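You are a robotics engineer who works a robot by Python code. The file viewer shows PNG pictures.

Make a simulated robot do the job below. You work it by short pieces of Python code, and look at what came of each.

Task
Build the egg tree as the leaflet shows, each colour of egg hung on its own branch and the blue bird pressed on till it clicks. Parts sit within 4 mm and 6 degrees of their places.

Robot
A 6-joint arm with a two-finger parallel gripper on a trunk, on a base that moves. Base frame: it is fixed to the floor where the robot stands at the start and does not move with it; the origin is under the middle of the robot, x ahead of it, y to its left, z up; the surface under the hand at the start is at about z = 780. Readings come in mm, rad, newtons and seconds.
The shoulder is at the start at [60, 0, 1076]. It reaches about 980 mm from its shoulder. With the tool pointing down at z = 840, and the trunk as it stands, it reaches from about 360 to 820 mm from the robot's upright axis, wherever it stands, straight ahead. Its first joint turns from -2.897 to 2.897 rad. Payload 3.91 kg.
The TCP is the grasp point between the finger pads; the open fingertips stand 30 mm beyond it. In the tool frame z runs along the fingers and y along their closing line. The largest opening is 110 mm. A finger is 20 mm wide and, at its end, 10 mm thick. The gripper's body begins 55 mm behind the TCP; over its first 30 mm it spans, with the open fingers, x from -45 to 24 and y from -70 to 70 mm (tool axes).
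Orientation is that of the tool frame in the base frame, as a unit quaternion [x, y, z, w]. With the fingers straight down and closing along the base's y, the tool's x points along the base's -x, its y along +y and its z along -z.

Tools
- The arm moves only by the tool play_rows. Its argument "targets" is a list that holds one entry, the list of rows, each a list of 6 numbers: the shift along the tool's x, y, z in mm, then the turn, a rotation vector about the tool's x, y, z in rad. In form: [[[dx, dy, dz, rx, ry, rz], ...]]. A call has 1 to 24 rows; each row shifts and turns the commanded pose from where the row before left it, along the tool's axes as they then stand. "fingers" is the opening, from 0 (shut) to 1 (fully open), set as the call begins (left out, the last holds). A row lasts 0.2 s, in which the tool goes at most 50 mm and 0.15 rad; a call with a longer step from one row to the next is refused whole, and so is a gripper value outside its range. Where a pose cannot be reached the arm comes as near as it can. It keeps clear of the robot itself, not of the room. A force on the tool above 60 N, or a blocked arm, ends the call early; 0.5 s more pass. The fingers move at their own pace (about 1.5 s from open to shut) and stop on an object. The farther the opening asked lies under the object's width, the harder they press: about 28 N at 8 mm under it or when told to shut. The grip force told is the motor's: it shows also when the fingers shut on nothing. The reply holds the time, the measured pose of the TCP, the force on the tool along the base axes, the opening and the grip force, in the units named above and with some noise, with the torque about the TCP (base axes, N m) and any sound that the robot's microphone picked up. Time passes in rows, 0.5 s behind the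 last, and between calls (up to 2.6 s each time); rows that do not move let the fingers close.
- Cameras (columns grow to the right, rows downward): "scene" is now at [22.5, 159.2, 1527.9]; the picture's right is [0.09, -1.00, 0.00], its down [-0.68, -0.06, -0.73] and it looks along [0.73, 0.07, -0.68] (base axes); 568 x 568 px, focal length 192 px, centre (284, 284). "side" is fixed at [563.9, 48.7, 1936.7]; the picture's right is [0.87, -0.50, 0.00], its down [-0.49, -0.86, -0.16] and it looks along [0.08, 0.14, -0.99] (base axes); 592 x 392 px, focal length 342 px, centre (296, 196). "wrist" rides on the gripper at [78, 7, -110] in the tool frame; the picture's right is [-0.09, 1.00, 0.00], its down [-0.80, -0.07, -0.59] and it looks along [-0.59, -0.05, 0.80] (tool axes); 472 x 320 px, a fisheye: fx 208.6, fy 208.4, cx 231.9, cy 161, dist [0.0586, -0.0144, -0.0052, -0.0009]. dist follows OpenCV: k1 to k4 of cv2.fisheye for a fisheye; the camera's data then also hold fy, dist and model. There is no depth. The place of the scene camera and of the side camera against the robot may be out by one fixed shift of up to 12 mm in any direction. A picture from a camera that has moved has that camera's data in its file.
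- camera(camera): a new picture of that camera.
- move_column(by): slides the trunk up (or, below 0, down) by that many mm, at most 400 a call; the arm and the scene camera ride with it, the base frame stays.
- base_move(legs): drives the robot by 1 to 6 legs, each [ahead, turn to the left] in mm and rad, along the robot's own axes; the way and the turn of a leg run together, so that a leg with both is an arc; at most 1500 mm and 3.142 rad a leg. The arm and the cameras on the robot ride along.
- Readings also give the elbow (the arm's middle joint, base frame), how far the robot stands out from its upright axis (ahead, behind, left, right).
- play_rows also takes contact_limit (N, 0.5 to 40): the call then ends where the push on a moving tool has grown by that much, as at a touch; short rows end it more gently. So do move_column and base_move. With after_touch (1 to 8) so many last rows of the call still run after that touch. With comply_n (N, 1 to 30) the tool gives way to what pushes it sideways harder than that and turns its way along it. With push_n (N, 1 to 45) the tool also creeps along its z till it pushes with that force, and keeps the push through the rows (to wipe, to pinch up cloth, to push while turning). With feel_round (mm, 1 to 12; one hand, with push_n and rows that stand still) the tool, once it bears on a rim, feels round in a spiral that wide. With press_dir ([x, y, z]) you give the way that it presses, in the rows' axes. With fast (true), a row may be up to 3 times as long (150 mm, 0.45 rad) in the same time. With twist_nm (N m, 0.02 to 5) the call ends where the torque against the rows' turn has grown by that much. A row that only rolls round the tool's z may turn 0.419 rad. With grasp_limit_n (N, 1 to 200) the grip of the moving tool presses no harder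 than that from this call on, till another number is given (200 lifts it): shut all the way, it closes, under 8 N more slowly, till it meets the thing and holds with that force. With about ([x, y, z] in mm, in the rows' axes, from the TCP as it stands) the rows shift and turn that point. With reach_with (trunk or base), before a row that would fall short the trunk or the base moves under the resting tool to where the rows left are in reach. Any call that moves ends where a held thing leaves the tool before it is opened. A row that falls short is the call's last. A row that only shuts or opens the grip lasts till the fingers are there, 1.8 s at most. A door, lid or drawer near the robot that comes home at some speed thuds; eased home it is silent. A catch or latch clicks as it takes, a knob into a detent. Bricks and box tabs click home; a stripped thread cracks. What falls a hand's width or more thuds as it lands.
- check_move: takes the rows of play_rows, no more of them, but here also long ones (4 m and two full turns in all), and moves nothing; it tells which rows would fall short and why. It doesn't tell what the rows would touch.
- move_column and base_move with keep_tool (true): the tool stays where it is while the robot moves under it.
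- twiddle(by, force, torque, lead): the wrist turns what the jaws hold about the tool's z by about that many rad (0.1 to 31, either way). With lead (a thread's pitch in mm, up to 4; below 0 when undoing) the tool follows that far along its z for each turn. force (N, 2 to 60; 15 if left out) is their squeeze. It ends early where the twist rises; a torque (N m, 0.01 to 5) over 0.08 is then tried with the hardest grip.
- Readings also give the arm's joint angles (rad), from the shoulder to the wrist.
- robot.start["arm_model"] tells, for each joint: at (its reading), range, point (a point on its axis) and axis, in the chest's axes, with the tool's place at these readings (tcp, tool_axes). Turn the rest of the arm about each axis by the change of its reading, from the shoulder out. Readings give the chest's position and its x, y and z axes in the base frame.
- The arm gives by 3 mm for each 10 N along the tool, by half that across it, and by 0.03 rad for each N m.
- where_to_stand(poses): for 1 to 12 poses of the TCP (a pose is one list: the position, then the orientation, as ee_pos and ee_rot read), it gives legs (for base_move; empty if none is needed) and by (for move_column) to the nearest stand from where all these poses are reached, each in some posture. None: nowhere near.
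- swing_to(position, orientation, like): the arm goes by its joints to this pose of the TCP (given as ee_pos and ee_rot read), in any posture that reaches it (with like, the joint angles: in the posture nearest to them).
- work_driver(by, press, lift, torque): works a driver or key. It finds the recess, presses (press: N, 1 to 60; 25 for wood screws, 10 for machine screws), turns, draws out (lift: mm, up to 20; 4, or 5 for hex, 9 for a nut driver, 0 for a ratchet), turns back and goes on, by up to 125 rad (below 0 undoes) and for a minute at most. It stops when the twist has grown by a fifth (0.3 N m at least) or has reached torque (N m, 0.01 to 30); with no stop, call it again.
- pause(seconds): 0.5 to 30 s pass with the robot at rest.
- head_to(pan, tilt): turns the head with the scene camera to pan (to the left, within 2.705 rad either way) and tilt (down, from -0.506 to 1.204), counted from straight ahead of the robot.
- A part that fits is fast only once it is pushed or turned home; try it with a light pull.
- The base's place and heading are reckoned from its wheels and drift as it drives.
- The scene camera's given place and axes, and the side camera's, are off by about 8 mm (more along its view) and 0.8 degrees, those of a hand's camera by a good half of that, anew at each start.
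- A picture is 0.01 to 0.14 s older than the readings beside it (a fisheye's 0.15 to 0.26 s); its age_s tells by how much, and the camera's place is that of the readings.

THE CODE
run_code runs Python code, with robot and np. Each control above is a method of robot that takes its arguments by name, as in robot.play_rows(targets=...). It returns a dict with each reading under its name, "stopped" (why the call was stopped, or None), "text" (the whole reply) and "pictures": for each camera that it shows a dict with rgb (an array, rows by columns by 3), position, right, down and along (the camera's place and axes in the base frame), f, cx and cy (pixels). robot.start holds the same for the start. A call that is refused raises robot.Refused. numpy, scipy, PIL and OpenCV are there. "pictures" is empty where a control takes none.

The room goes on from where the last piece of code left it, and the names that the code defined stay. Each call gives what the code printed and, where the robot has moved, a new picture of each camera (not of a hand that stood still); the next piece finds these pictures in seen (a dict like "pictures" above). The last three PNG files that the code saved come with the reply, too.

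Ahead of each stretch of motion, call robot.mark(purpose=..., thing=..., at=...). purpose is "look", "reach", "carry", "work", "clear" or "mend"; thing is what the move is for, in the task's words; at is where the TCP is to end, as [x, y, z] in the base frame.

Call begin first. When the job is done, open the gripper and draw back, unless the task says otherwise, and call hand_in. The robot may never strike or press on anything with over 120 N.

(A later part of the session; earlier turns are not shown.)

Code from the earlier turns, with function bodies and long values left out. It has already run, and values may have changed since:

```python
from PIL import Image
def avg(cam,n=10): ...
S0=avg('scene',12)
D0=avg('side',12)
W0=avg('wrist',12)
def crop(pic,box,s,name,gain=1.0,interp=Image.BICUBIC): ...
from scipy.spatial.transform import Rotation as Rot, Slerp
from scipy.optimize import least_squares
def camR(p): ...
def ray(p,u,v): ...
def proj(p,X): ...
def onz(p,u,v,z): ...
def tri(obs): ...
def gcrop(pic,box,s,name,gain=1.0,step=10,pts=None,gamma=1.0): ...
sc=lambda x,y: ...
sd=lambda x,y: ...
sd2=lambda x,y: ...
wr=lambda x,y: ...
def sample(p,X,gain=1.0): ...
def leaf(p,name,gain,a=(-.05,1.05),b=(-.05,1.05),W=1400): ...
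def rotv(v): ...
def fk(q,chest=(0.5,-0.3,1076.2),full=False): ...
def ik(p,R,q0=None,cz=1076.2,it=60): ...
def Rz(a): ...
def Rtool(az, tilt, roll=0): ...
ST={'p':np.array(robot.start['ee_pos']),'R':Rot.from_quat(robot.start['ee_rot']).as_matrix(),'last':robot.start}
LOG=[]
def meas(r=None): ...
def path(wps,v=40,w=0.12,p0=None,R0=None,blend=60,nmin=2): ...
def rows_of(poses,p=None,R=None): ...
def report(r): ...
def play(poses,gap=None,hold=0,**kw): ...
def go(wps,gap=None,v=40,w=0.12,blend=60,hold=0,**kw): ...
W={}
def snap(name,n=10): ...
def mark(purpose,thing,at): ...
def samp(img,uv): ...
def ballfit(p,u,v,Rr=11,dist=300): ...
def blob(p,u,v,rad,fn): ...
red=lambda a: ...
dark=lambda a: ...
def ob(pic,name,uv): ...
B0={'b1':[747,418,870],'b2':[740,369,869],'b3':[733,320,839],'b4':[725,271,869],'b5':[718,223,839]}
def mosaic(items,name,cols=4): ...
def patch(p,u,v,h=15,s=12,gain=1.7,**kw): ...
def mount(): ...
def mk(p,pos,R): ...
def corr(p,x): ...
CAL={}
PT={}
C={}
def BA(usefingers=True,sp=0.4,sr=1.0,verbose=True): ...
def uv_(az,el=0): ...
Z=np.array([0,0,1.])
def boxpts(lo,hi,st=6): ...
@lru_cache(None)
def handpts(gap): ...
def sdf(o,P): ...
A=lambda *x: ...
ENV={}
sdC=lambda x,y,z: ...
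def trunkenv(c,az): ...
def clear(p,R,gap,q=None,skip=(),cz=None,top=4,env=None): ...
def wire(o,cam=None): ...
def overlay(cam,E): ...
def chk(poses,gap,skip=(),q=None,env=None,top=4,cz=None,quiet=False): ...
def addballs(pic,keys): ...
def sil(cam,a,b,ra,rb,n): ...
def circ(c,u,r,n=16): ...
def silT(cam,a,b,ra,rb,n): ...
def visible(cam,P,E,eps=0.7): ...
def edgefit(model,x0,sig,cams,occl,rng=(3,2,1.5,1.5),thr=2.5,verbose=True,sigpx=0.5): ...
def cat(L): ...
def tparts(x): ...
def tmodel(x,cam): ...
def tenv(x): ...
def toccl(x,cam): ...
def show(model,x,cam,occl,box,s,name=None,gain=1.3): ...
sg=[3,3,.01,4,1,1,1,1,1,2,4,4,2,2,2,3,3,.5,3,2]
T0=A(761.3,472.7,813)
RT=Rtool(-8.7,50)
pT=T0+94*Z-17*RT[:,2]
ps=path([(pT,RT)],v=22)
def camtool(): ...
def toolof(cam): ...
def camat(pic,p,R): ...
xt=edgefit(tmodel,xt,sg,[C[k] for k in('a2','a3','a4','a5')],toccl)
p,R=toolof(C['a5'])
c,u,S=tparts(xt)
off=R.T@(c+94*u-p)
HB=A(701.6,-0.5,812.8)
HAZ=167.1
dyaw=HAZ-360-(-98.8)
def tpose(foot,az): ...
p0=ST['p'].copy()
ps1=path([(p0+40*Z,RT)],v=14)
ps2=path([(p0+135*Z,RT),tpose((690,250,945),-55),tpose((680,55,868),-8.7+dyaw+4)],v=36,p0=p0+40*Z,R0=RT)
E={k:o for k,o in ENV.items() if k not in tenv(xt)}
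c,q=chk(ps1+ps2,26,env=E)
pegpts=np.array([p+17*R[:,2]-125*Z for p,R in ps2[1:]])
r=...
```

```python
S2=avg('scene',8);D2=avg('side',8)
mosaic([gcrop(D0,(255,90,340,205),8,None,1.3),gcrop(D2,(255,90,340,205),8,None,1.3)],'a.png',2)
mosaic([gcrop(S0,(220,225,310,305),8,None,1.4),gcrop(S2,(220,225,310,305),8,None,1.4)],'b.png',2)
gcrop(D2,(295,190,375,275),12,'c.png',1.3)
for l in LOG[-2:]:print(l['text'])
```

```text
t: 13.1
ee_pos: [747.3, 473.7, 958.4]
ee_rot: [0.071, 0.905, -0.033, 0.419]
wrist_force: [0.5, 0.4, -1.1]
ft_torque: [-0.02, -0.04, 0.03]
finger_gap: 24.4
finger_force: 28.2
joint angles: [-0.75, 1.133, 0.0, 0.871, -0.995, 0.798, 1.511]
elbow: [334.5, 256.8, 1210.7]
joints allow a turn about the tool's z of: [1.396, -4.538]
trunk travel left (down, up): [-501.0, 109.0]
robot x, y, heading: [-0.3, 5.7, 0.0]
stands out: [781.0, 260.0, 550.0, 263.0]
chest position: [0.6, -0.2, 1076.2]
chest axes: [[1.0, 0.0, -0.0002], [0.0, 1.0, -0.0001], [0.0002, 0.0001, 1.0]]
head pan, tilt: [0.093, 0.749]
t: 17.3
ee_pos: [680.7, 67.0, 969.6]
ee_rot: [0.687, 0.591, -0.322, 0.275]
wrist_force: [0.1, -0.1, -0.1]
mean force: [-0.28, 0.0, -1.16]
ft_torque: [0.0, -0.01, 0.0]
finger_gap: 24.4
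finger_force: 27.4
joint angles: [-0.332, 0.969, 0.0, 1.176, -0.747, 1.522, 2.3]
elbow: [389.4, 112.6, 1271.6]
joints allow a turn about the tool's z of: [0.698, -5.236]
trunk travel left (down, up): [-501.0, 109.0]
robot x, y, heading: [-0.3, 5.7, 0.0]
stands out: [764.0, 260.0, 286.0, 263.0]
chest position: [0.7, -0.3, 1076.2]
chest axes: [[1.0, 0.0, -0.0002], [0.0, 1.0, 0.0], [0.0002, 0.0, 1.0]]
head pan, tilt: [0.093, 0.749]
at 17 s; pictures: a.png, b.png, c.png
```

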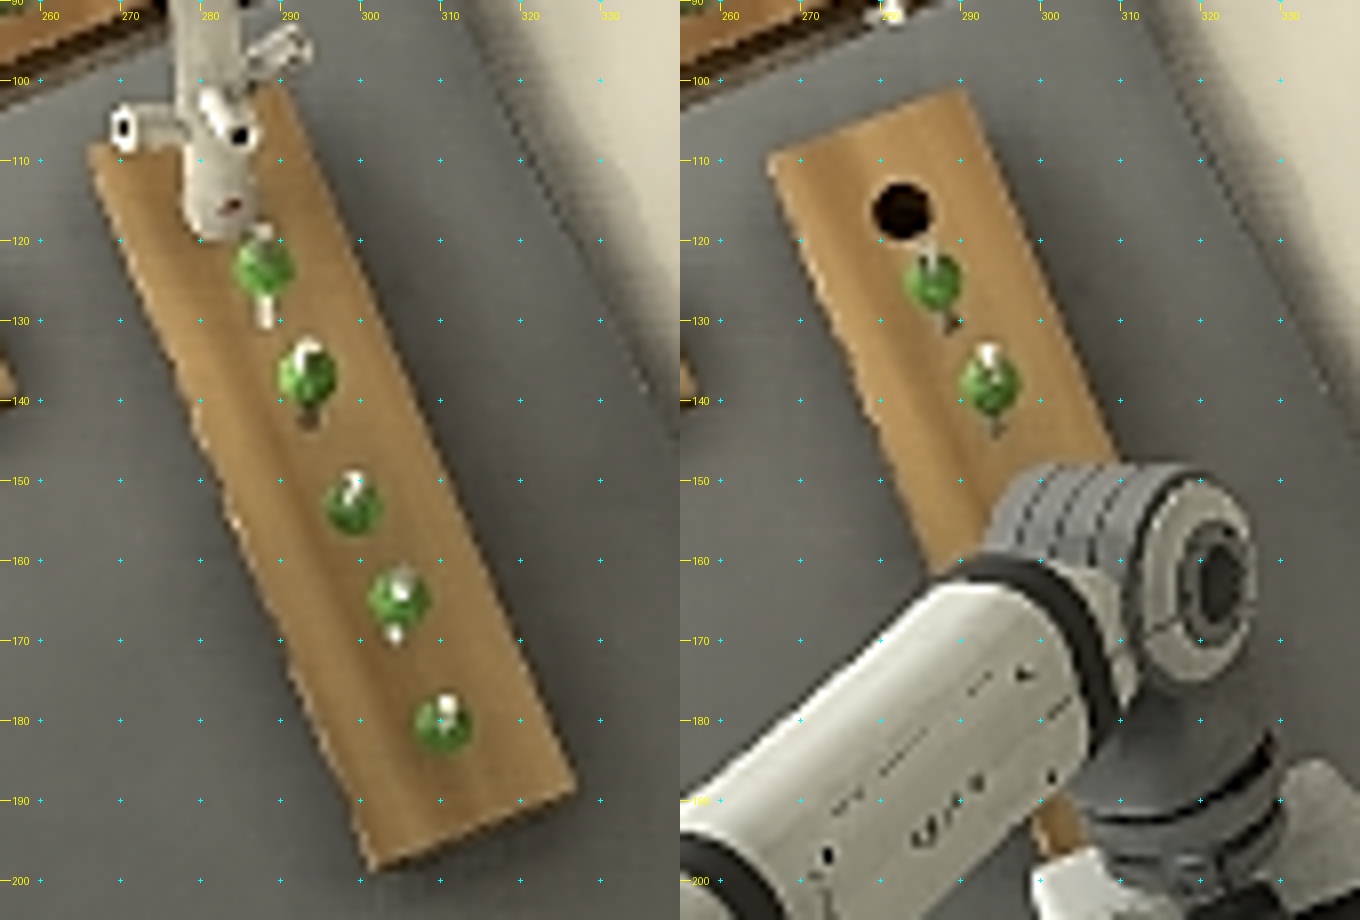

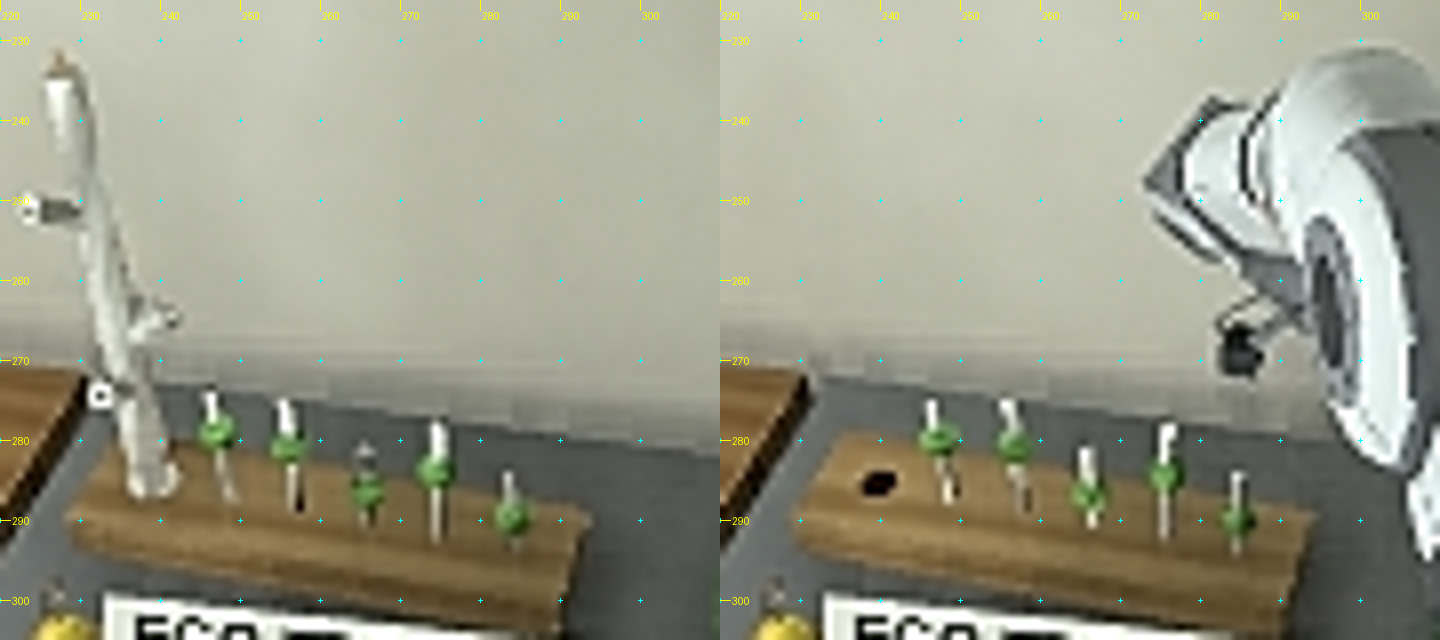

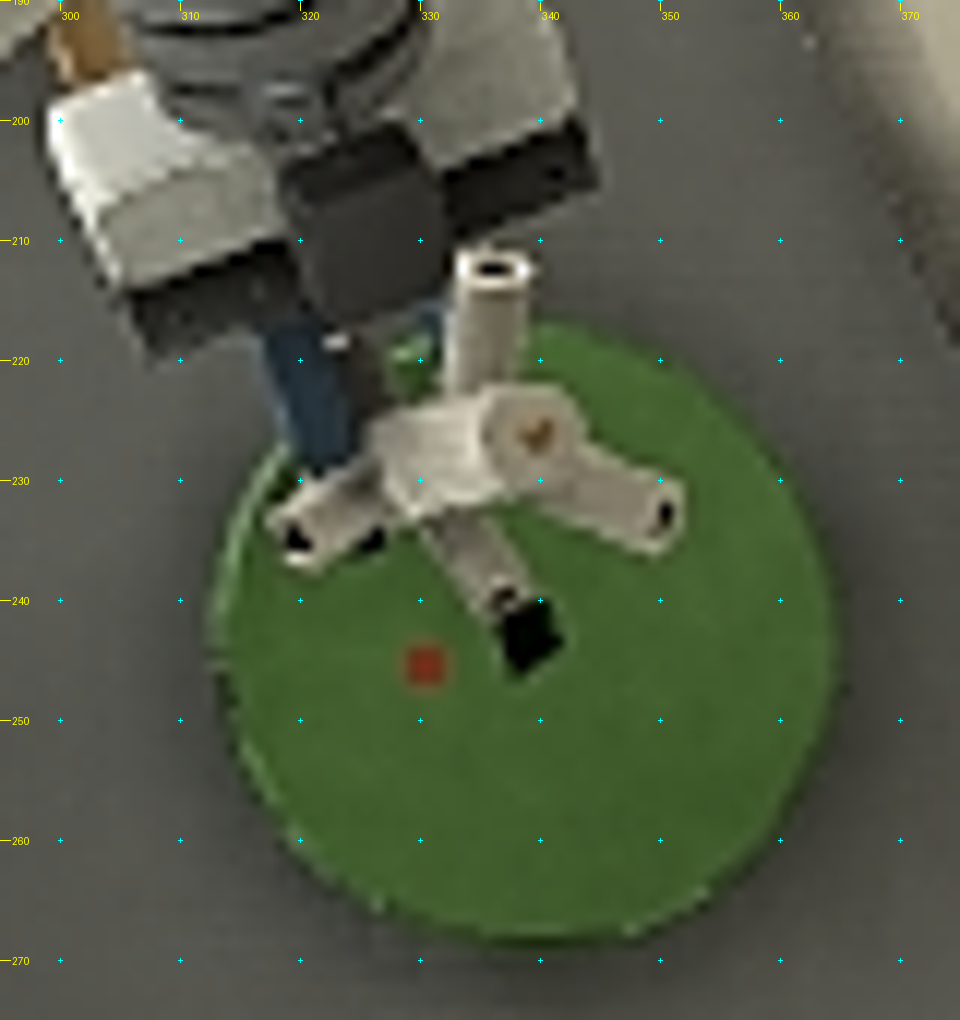

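```python
ob('a7','mat',(262.6,81.5));ob('a7','h3',(255.0,21.1));ob('a7','h4',(253.4,27.7))
ob('a7','foot',(115.3,63.2));ob('start','foot',(300.6,107.6));ob('side','foot',(287.0,290.5))
orange=lambda a:a[...,0]-a[...,2]
ob('a7','beak',(284.3,110.0));ob('a1','beak',(68.0,147.2));ob('side','beak',(410.1,326.2))
BA(sp=0.8,sr=2,verbose=False)
for k in ['dot','h1','h2','h3','h4','mat','foot','beak']:print(k,PT[k])
# base: cx,cy,ztop,az,R,fillet, front x, back x, front halfw, back halfw, dot r, dot radius
def bmodel(x,cam):
    ph=np.linspace(0,2*np.pi,90,endpoint=False);er=np.c_[np.cos(ph),np.sin(ph),0*ph];c=x[:3]+er*(x[4]-x[5])-x[5]*Z;v=cam['position']-c
    a=(v*er).sum(1);b=v[:,2];psi=np.arctan2(b,a)-np.arccos(x[5]/np.hypot(a,b));N=er*np.cos(psi)[:,None]+np.outer(np.sin(psi),Z);P=c+x[5]*N
    P[psi<0.03]=x[:3]-15*Z
    L=[(P,N,np.cross(Z,er))];f=uv_(x[3]);l=uv_(x[3]+90)
    K=[x[:3]+f*a+l*b for a,b in[(x[6],x[8]),(x[6],-x[8]),(-x[7],-x[9]),(-x[7],x[9])]]
    for i in range(4):
        a,b=K[i],K[(i+1)%4];P=a+np.outer(np.linspace(.22,.78,6),b-a);T=np.tile((b-a)/np.linalg.norm(b-a),(6,1));L.append((P,T,T))
    L.append(circ(x[:3]+f*x[10],Z,x[11],14));return cat(L)
EXTRA={}
def boccl(x,cam): return [('cyl',x[:3]-32*Z,x[:3]-.5*Z,x[4]-x[5])]+cam.get('held',[])
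xb=[701.6,-0.5,812.5,167.1,85,3,8,8.5,12.4,6.2,30,5];sb=[3,3,3,3,3,2,1,1,1,1,1,1]
xb=edgefit(bmodel,xb,sb,[C[k] for k in('start','a1','a2','a3')],boccl)
xt=edgefit(tmodel,xt,sg,[C[k] for k in('a2','a3','a4','a5')],toccl)
# foot rim of the trunk
def fmodel(x,cam):
    c,u,S=tparts(xt);return circ(c+x[1]*u,u,x[0],40)
xf=edgefit(fmodel,[17,0],[2,1.5],[C[k] for k in('a3','a4','a5')],lambda x,c:[('cyl',xt[:3],xt[:3]+5*Z,x[0])]+toccl(xt,c))
p6,R6=toolof(C['a6']);p7,R7=toolof(C['a7']);print('tool a7',p7,p7-ST['p'],np.degrees(Rot.from_matrix(R7@ST['R'].T).as_rotvec()))
def full(y): return np.r_[y[:6],xt[6:]]
def tm6(y,cam):
    x=full(y);c,u,S=tparts(x);return cat([tmodel(x,cam),circ(c+xf[1]*u,u,xf[0],40)])
def to6(y,cam):
    x=full(y);c,u,S=tparts(x);return toccl(x,cam)+[('cyl',c,c+5*u,xf[0])]
def static(name,pic): q=dict(C[name]);q['rgb']=pic['rgb'];q.pop('spl',None);return q
cs=static('side',D2)
def r0(y):
    c,u,S=tparts(full(y));return np.r_[(proj(C['a7'],S['L'][0])-[208.4,139.6])/.5,(proj(cs,S['F'][0])-[319.8,235.0])/.7,(proj(cs,S['UL'][0])-[335.9,212.3])/.7,(proj(cs,c+313*u)-[339.6,226.1])/.7,(R7.T@(c+107*u-p7))[1]/.3,(proj(C['a7'],c+2*u)-[217.5,18])/[.5,2]]
y=least_squares(r0,[679,54,852,160,0,0]).x;print(y,r0(y))
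y=edgefit(tm6,y,[2,2,2,3,2,2],[C['a7'],cs],to6)
mosaic([show(tm6,y,C['a7'],to6,(180,0,270,170),6),show(tm6,y,cs,to6,(312,205,358,250),18)],'a.png',2)
C['a7']['held']=to6(y,C['a7'])
mosaic([show(bmodel,xb,C['a7'],boccl,(160,0,330,70),8,gain=1.8),show(bmodel,xb,C['a1'],boccl,(180,20,315,150),5,gain=1.8)],'b.png',1)
```

```text
hand-eye [ 2.86 -3.4   2.57  2.26 10.52 -1.49] +- [0.29 0.62 0.75 2.87 1.51 1.55]
dot [671.33   6.35 813.24]
h1 [689.99 -10.74 812.13]
h2 [695.47  13.44 812.02]
h3 [710.35   3.62 813.19]
h4 [707.31  -8.43 813.01]
mat [ 708.14 -238.37  779.98]
foot [475.91 -48.67 782.72]
beak [ 755.18 -333.06  822.7 ]
fit [700.27  -0.25 813.08 167.13  85.05   4.9    7.7    8.28  11.99   6.    29.58   4.59] 
 sd [0.18 0.11 0.22 0.38 0.22 0.82 0.28 0.29 0.39 0.37 0.26 0.12] n [49, 110, 98, 72] med px 0.125
fit [760.9  472.78 813.   -98.93  -0.01  -0.25  14.52   9.93   8.05  37.24  31.61 124.48 108.28 128.36 148.28 237.65 258.15   4.19  -1.88   0.87] 
 sd [0.3  0.16 0.01 0.17 0.1  0.15 0.11 0.31 0.06 0.17 0.49 4.   0.12 0.31 0.21 3.   3.   0.07 3.   2.  ] n [123, 113, 84, 72] med px 0.24
fit [17.35 -0.07] 
 sd [0.14 0.2 ] n [21, 23, 23] med px 0.13
tool a7 [682.37  68.1  969.97] [ 0.38  0.23 -2.96] [-0.11  0.2   0.18]
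[681.11  59.26 848.93 180.48   2.41  -0.46] [-0.08 -0.03 -0.28  0.02  0.41 -0.52  0.3   0.21 -0.17  0.24  0.11]
fit [681.07  58.92 849.15 180.04   2.3   -0.48] 
 sd [0.12 0.19 0.11 0.25 0.08 0.1 ] n [84, 91] med px 0.245
at 17 s; pictures: a.png, b.png
```

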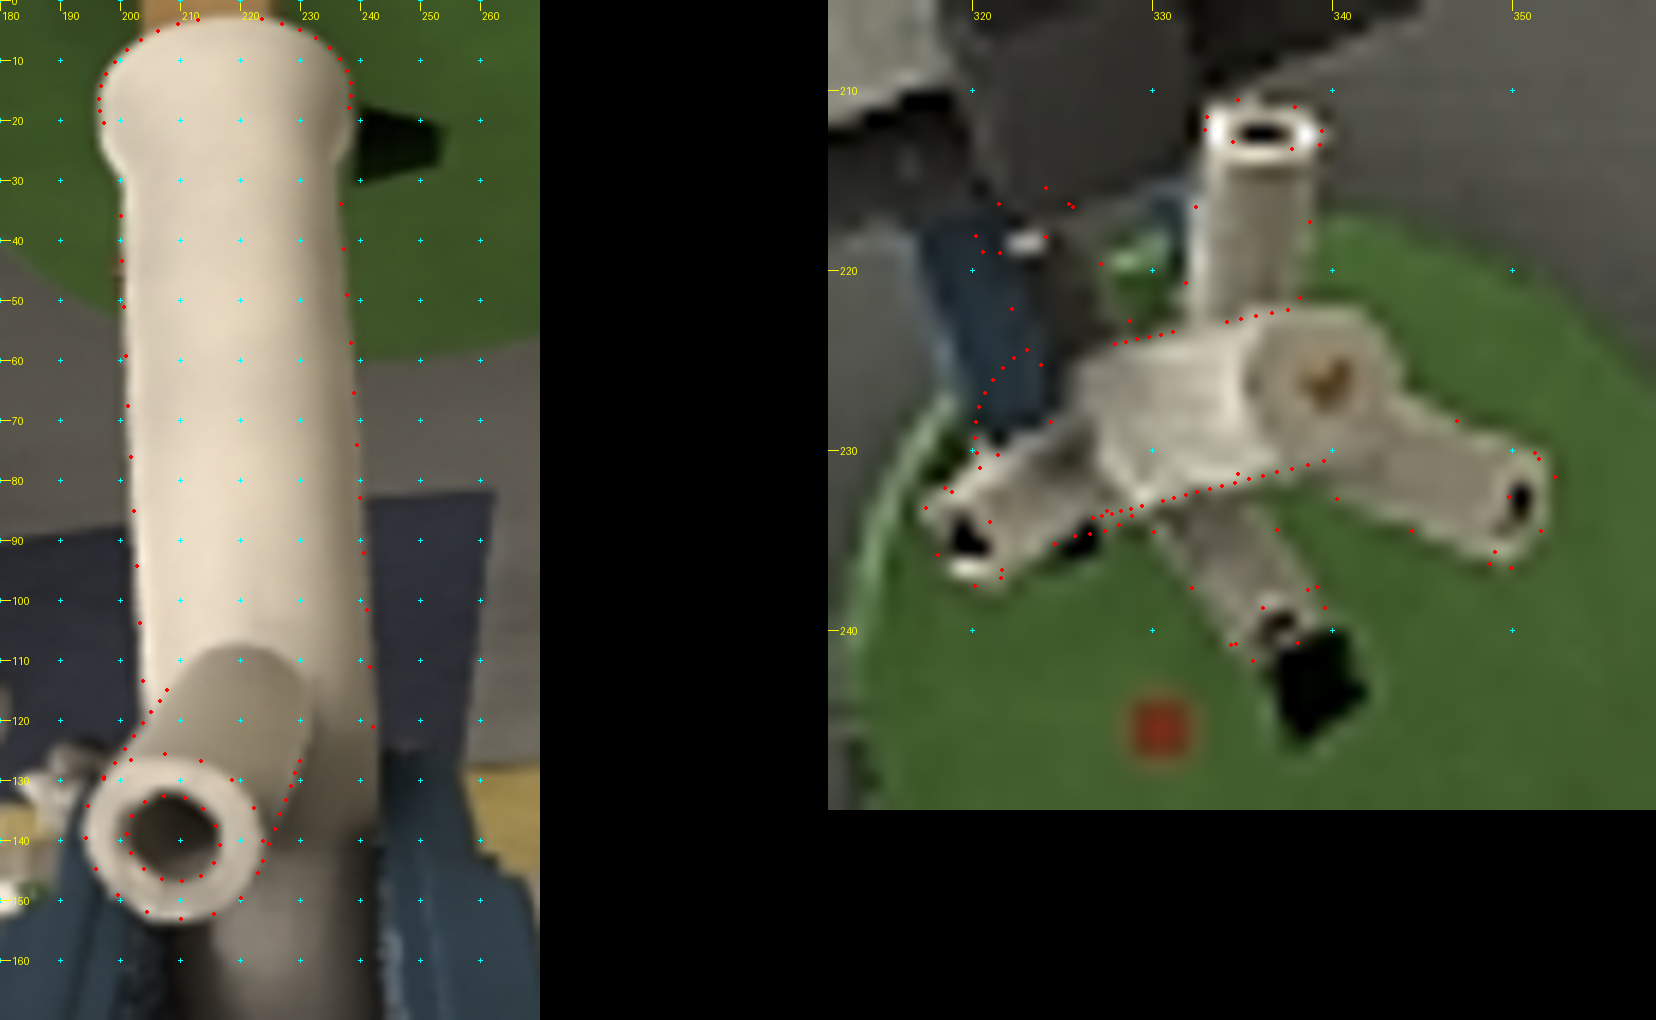

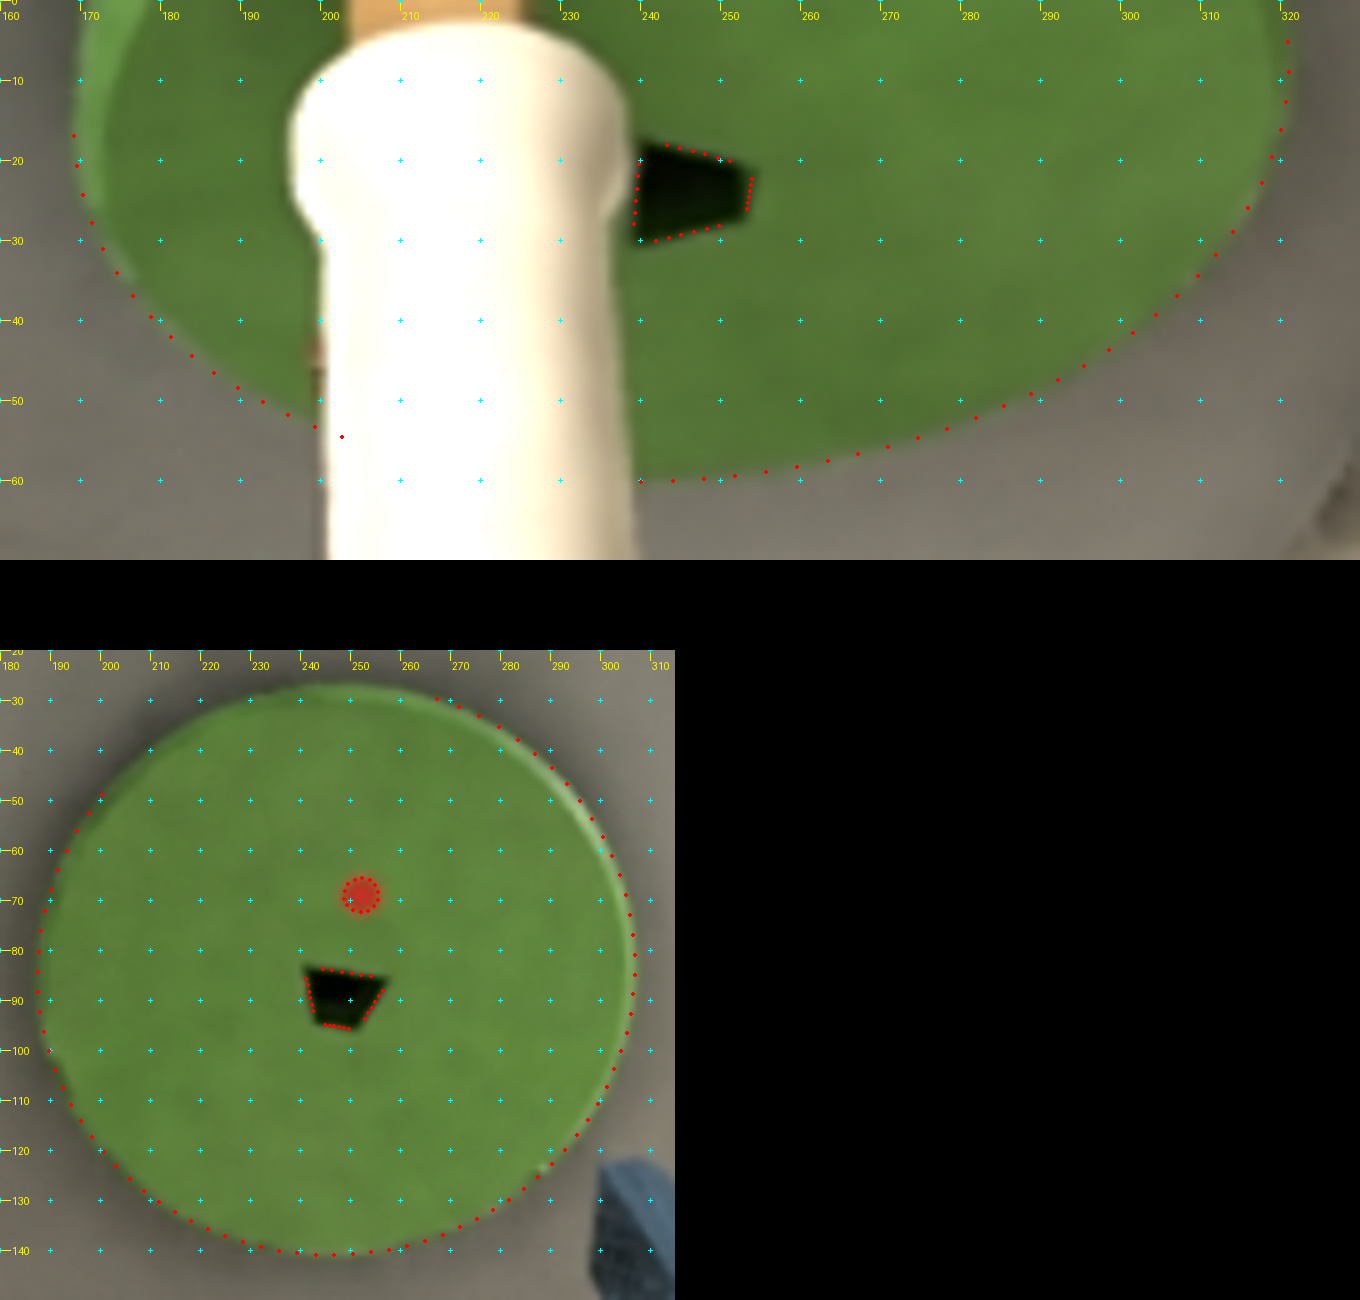

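```python
HB=xb[:3].copy();HAZ=xb[3]
def Rtr(y): return rotv(np.radians([y[4],y[5],0]))@Rz(y[3])
G={'p':R7.T@(y[:3]-p7),'R':R7.T@Rtr(y)}
def trunk_to(foot):
    R=Rz(HAZ)@G['R'].T;return (foot-R@G['p'],R)
def fused(pic):
    p1,R1=toolof(corr(pic,CAL['he']));return camat(pic,(p1+pic['tp'])/2,Rot.from_matrix([R1,pic['tR']]).mean().as_matrix())
def localize(cam,model,occl,sp=0.8,sr=0.12,verbose=True):
    # fit a small rigid shift of the world model as seen by this camera, then move the camera the other way
    o=cam['position']
    def m(d,c):
        P,N,T=model(c);R=rotv(np.radians(d[3:]));return (P-o)@R.T+o+d[:3],N@R.T,T@R.T
    def oc(d,c):
        R=rotv(np.radians(d[3:]));f=lambda P:R@(P-o)+o+d[:3]
        return [(e[0],f(e[1]),f(e[2]),e[3]) if e[0]!='box' else e for e in occl(c)]
    d=edgefit(m,np.zeros(6),[sp]*3+[sr]*3,[cam],oc,verbose=verbose);R=rotv(np.radians(d[3:]))
    q=mk(cam,o-R.T@d[:3],R.T@camR(cam));q['tp'],q['tR']=toolof(q);return q
def look_trunk(name):
    global y
    cam=fused(snap(name));p,R=cam['tp'],cam['tR'];Rt=R@G['R'];u=Rt[:,2]
    y=np.r_[p+R@G['p'],np.degrees(np.arctan2(Rt[1,0],Rt[0,0]))%360,np.degrees(-u[1]),np.degrees(u[0])]
    cam['held']=[(o[0],o[1],o[2],o[3]+2) for o in to6(y,cam)]
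    cam=localize(cam,lambda c:bmodel(xb,c),lambda c:boccl(xb,c));C[name]=cam
    p,R=cam['tp'],cam['tR'];Rt=R@G['R'];u=Rt[:,2];y=np.r_[p+R@G['p'],np.degrees(np.arctan2(Rt[1,0],Rt[0,0]))%360,np.degrees(-u[1]),np.degrees(u[0])]
    print('tool err',p-ST['p'],'trunk by grip',y)
    cs=static('side',avg('side',6));y=edgefit(tm6,y,[1,1,1,1,.5,.5],[cam,cs],to6)
    print('peg end offset',y[:3]-25*Rtr(y)[:,2]-HB)
    mosaic([show(bmodel,xb,cam,boccl,(110,0,320,100),6,gain=1.5),mosaic([show(tm6,y,cam,to6,(180,0,270,160),4),show(tm6,y,cs,to6,(315,220,375,275),11)],'b.png',2) or Image.open('b.png')],'a.png',1)
tp=trunk_to(HB+38*Z);ps=path([(tp[0]+3*Z,tp[1])],v=18,w=.06)+[tp];c,q=chk(ps,25,env=E)
r=play(ps,hold=3);look_trunk('a8')
```

```text
n 7 ikerr 0.0 maxdq 0.06 min|q5| 1.52 qend [-0.23  1.11  0.    0.91 -0.72  1.72  2.29] [(51.6, 'wall', 'body', 5), (74.5, 'b5', 'cam', 0), (78.3, 'b4', 'cam', 0), (100.9, 'b4ball', 'cam', 0)]
stopped: None | pos [705.   13.7 971.9] err [-0.65  0.8   0.49] rerr(deg) [ 0.11  0.01 -0.26] F [0.8, -0.9, -1.4] T [-0.01, 0.03, 0.01] gap 24.4 27.5 q [-0.227, 1.105, 0.0, 0.913, -0.716, 1.717, 2.292] chest [0.7, -0.2, 1076.2]
   extra {'mean force': [-0.33, -0.3, -1.08], "joints allow a turn about the tool's z of": [0.698, -5.236]}
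a8 cam in tool [  77.25    7.34 -108.87] sd [0. 0. 0.] imgsd 3.083482572806245
fit [-1.41 -0.3  -0.75 -0.01  0.07 -0.02] 
 sd [1.02 0.84 0.8  0.11 0.17 0.12] n [32] med px 0.16
tool err [0.77 1.01 0.94] trunk by grip [701.12   1.03 851.98 166.84   0.11  -0.07]
fit [701.14   1.11 852.08 167.01   0.05   0.02] 
 sd [0.14 0.18 0.1  0.27 0.08 0.09] n [80, 91] med px 0.245
peg end offset [ 0.85  1.37 14.  ]
at 19 s; pictures: scene, wrist, side, b.png, a.png
```

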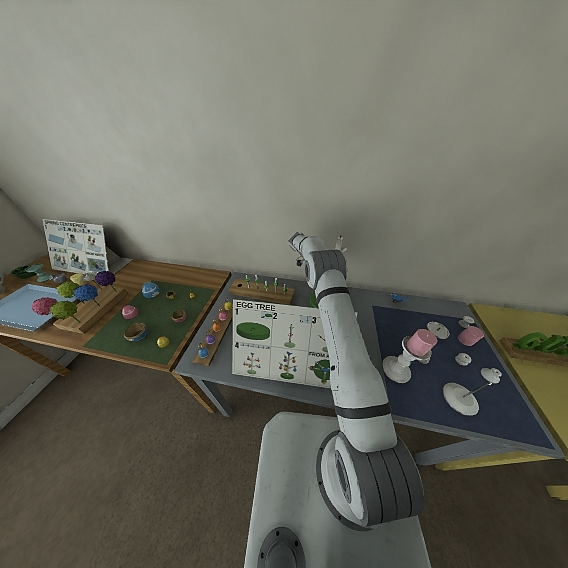

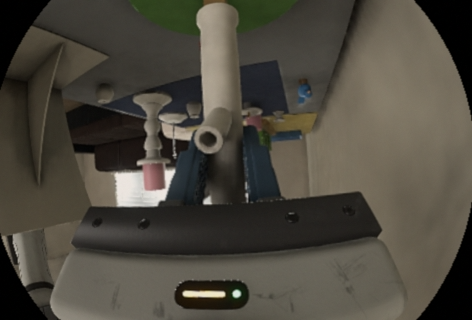

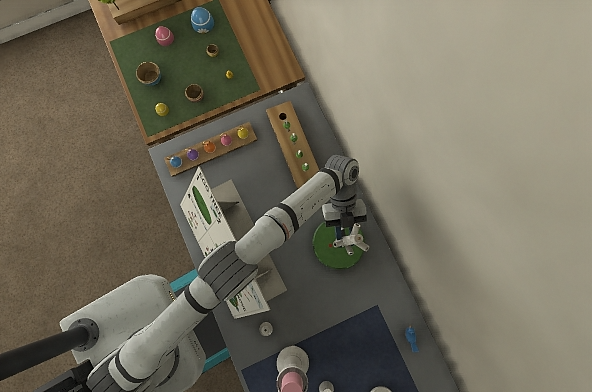

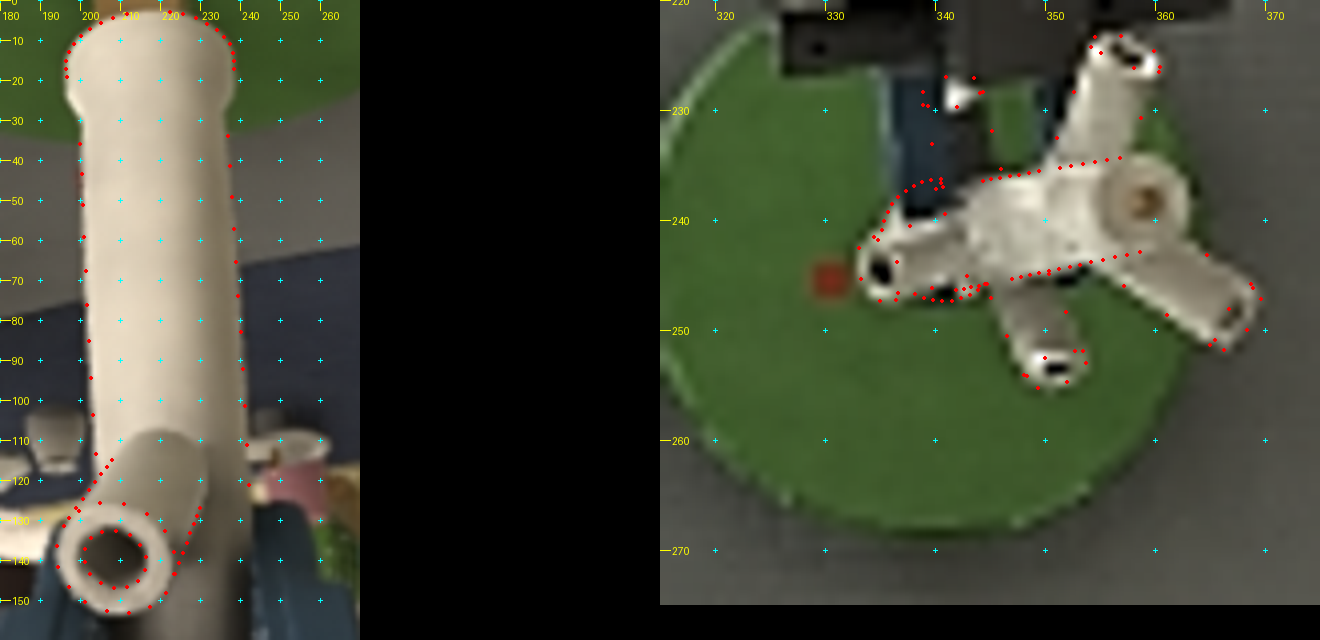

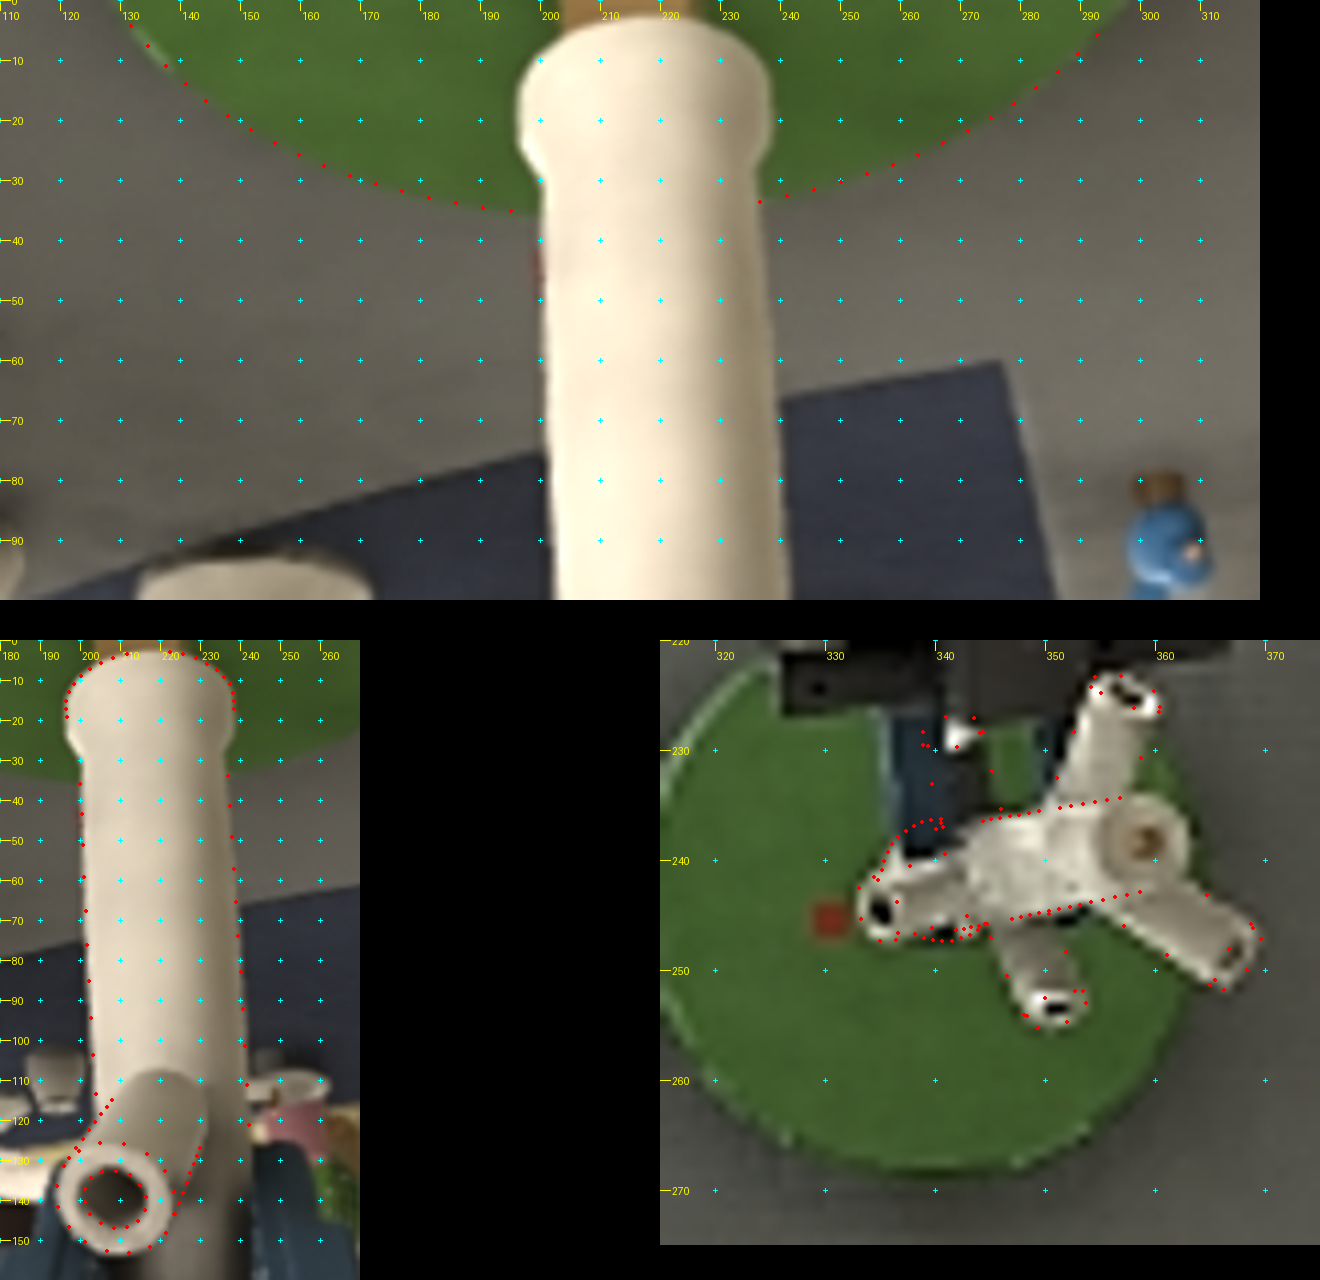

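```python
R=ST['R'];p=ST['p']+A(-0.8,-1.2,0);pseat=p-39*Z
mark('work','trunk into the green base',pseat)
r=play([(p-d*Z,R) for d in np.arange(2,27,2.)],contact_limit=4)
print(r['text']);look_trunk('a9')
```

```text
stopped: None | pos [706.5  13.5 944.5] err [ 1.65  1.8  -0.91] rerr(deg) [-0.25  0.08 -0.26] F [-1.6, -0.9, -1.0] T [-0.14, 0.06, 0.0] gap 24.4 28.6 q [-0.229, 1.141, 0.0, 0.913, -0.716, 1.693, 2.316] chest [0.7, -0.3, 1076.2]
   extra {"joints allow a turn about the tool's z of": [0.698, -5.236]}
t: 22.6
ee_pos: [706.5, 13.5, 944.5]
ee_rot: [0.741, 0.503, -0.369, 0.247]
wrist_force: [-1.6, -0.9, -1.0]
ft_torque: [-0.14, 0.06, 0.0]
finger_gap: 24.4
finger_force: 28.6
joint angles: [-0.229, 1.141, 0.0, 0.913, -0.716, 1.693, 2.316]
elbow: [432.6, 85.6, 1206.9]
joints allow a turn about the tool's z of: [0.698, -5.236]
trunk travel left (down, up): [-501.0, 109.0]
robot x, y, heading: [-0.3, 5.7, 0.0]
stands out: [828.0, 260.0, 263.0, 263.0]
chest position: [0.7, -0.3, 1076.2]
chest axes: [[1.0, 0.0001, -0.0003], [-0.0001, 1.0, 0.0], [0.0003, 0.0, 1.0]]
head pan, tilt: [0.093, 0.749]
a9 cam in tool [  76.72    7.26 -109.19] sd [0. 0. 0.] imgsd 2.285582848546518
fit [-0.46 -0.73 -1.49  0.03 -0.12  0.01] 
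 sd [0.68 0.51 0.51 0.11 0.18 0.12] n [53] med px 0.14
tool err [2.06 2.43 0.75] trunk by grip [701.11   0.5  825.9  166.84  -0.24   0.17]
fit [700.71  -0.02 825.86 166.84  -0.56   0.38] 
 sd [0.14 0.17 0.1  0.25 0.08 0.09] n [84, 92] med px 0.255
peg end offset [  0.27  -0.01 -12.21]
at 23 s; pictures: scene, wrist, side, b.png, a.png
```

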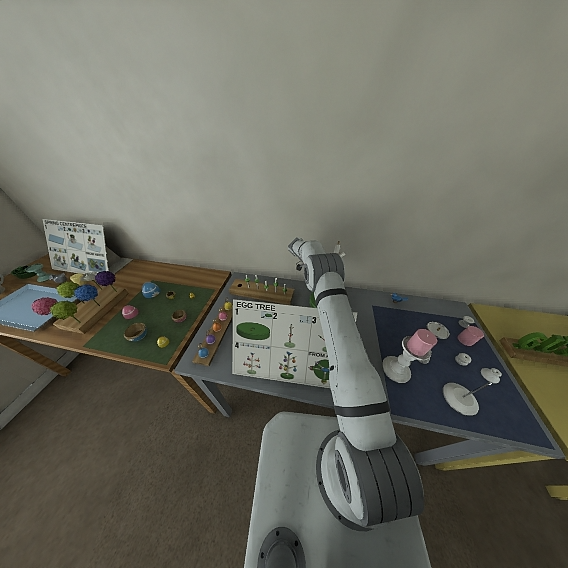

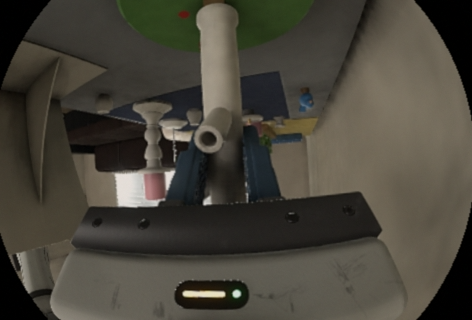

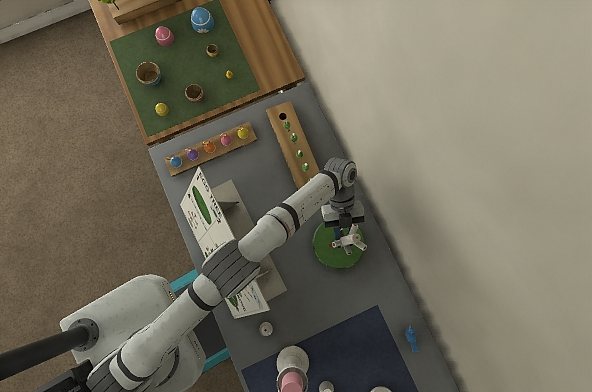

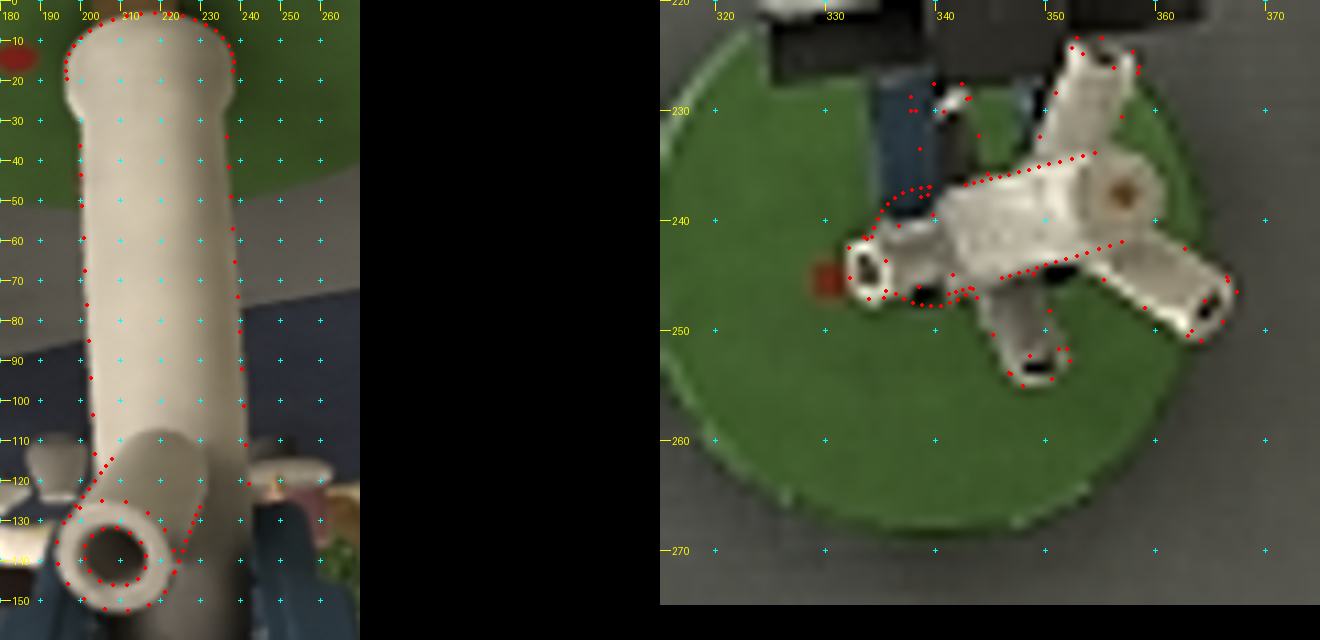

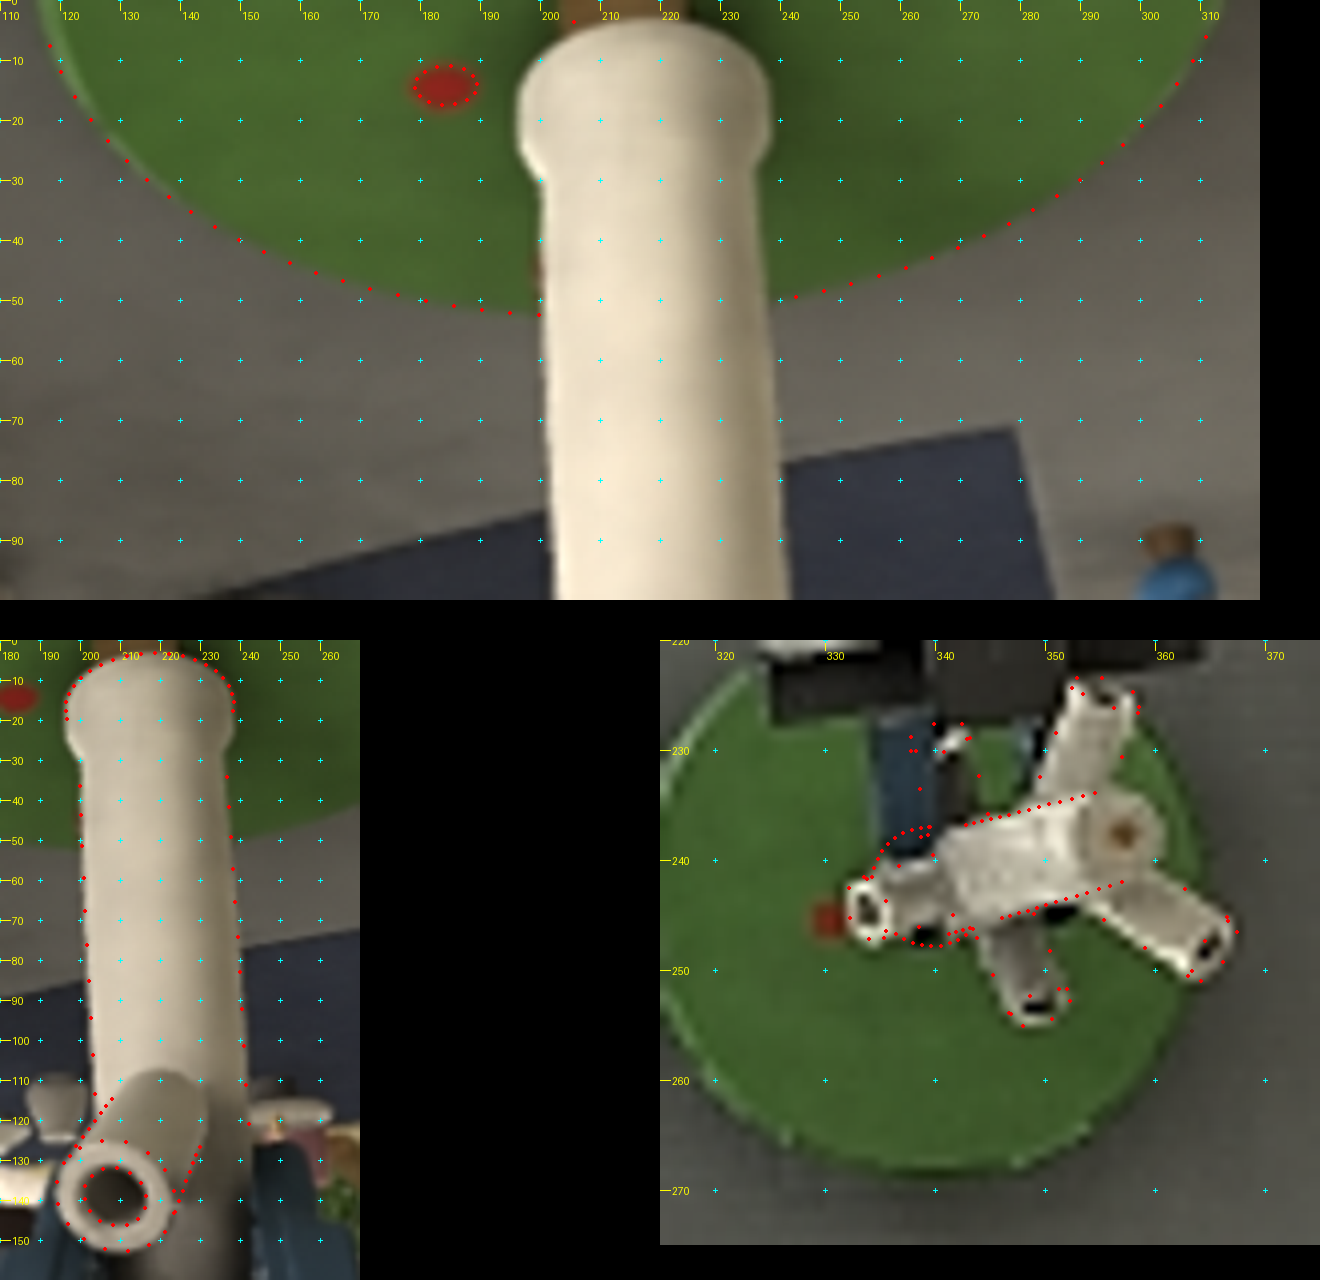

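```python
R=ST['R'];p=ST['p']+A(-0.8,-1.0,0)
r=play([(p-d*Z,R) for d in np.arange(1.5,21,1.5)],contact_limit=22,hold=2)
print(r['text']);look_trunk('a10')
```

```text
stopped: None | pos [703.4  12.5 933.4] err [-0.65  1.8   7.49] rerr(deg) [-0.43 -0.48 -0.15] F [1.9, -1.5, 17.2] T [-0.18, -0.07, 0.04] gap 24.4 28.2 q [-0.23, 1.157, 0.0, 0.92, -0.719, 1.676, 2.337] chest [-0.1, 0.8, 1076.0]
   extra {'mean force': [2.05, -2.19, 16.57], "joints allow a turn about the tool's z of": [0.524, -5.236]}
t: 25.7
ee_pos: [703.4, 12.5, 933.4]
ee_rot: [0.742, 0.502, -0.366, 0.251]
wrist_force: [1.9, -1.5, 17.2]
mean force: [2.05, -2.19, 16.57]
ft_torque: [-0.18, -0.07, 0.04]
finger_gap: 24.4
finger_force: 28.2
joint angles: [-0.23, 1.157, 0.0, 0.92, -0.719, 1.676, 2.337]
elbow: [432.5, 87.9, 1204.9]
joints allow a turn about the tool's z of: [0.524, -5.236]
trunk travel left (down, up): [-501.0, 109.0]
robot x, y, heading: [-0.3, 5.7, 0.0]
stands out: [826.0, 260.0, 263.0, 263.0]
chest position: [-0.1, 0.8, 1076.0]
chest axes: [[1.0, 0.0001, 0.001], [-0.0001, 1.0, 0.0001], [-0.001, -0.0001, 1.0]]
head pan, tilt: [0.093, 0.749]
a10 cam in tool [  80.01    8.31 -110.42] sd [0. 0. 0.] imgsd 4.836962064768095
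fit [-0.76 -0.36 -0.88  0.01 -0.08 -0.  ] 
 sd [0.63 0.42 0.43 0.1  0.15 0.12] n [55] med px 0.14
tool err [1.12 3.24 7.66] trunk by grip [700.56  -0.13 813.31 166.97  -0.45  -0.38]
fit [700.4   -0.12 813.48 166.95  -0.52  -0.24] 
 sd [0.14 0.17 0.1  0.26 0.09 0.09] n [82, 95] med px 0.255
peg end offset [  0.23  -0.1  -24.59]
at 26 s; pictures: scene, wrist, side, b.png, a.png
```

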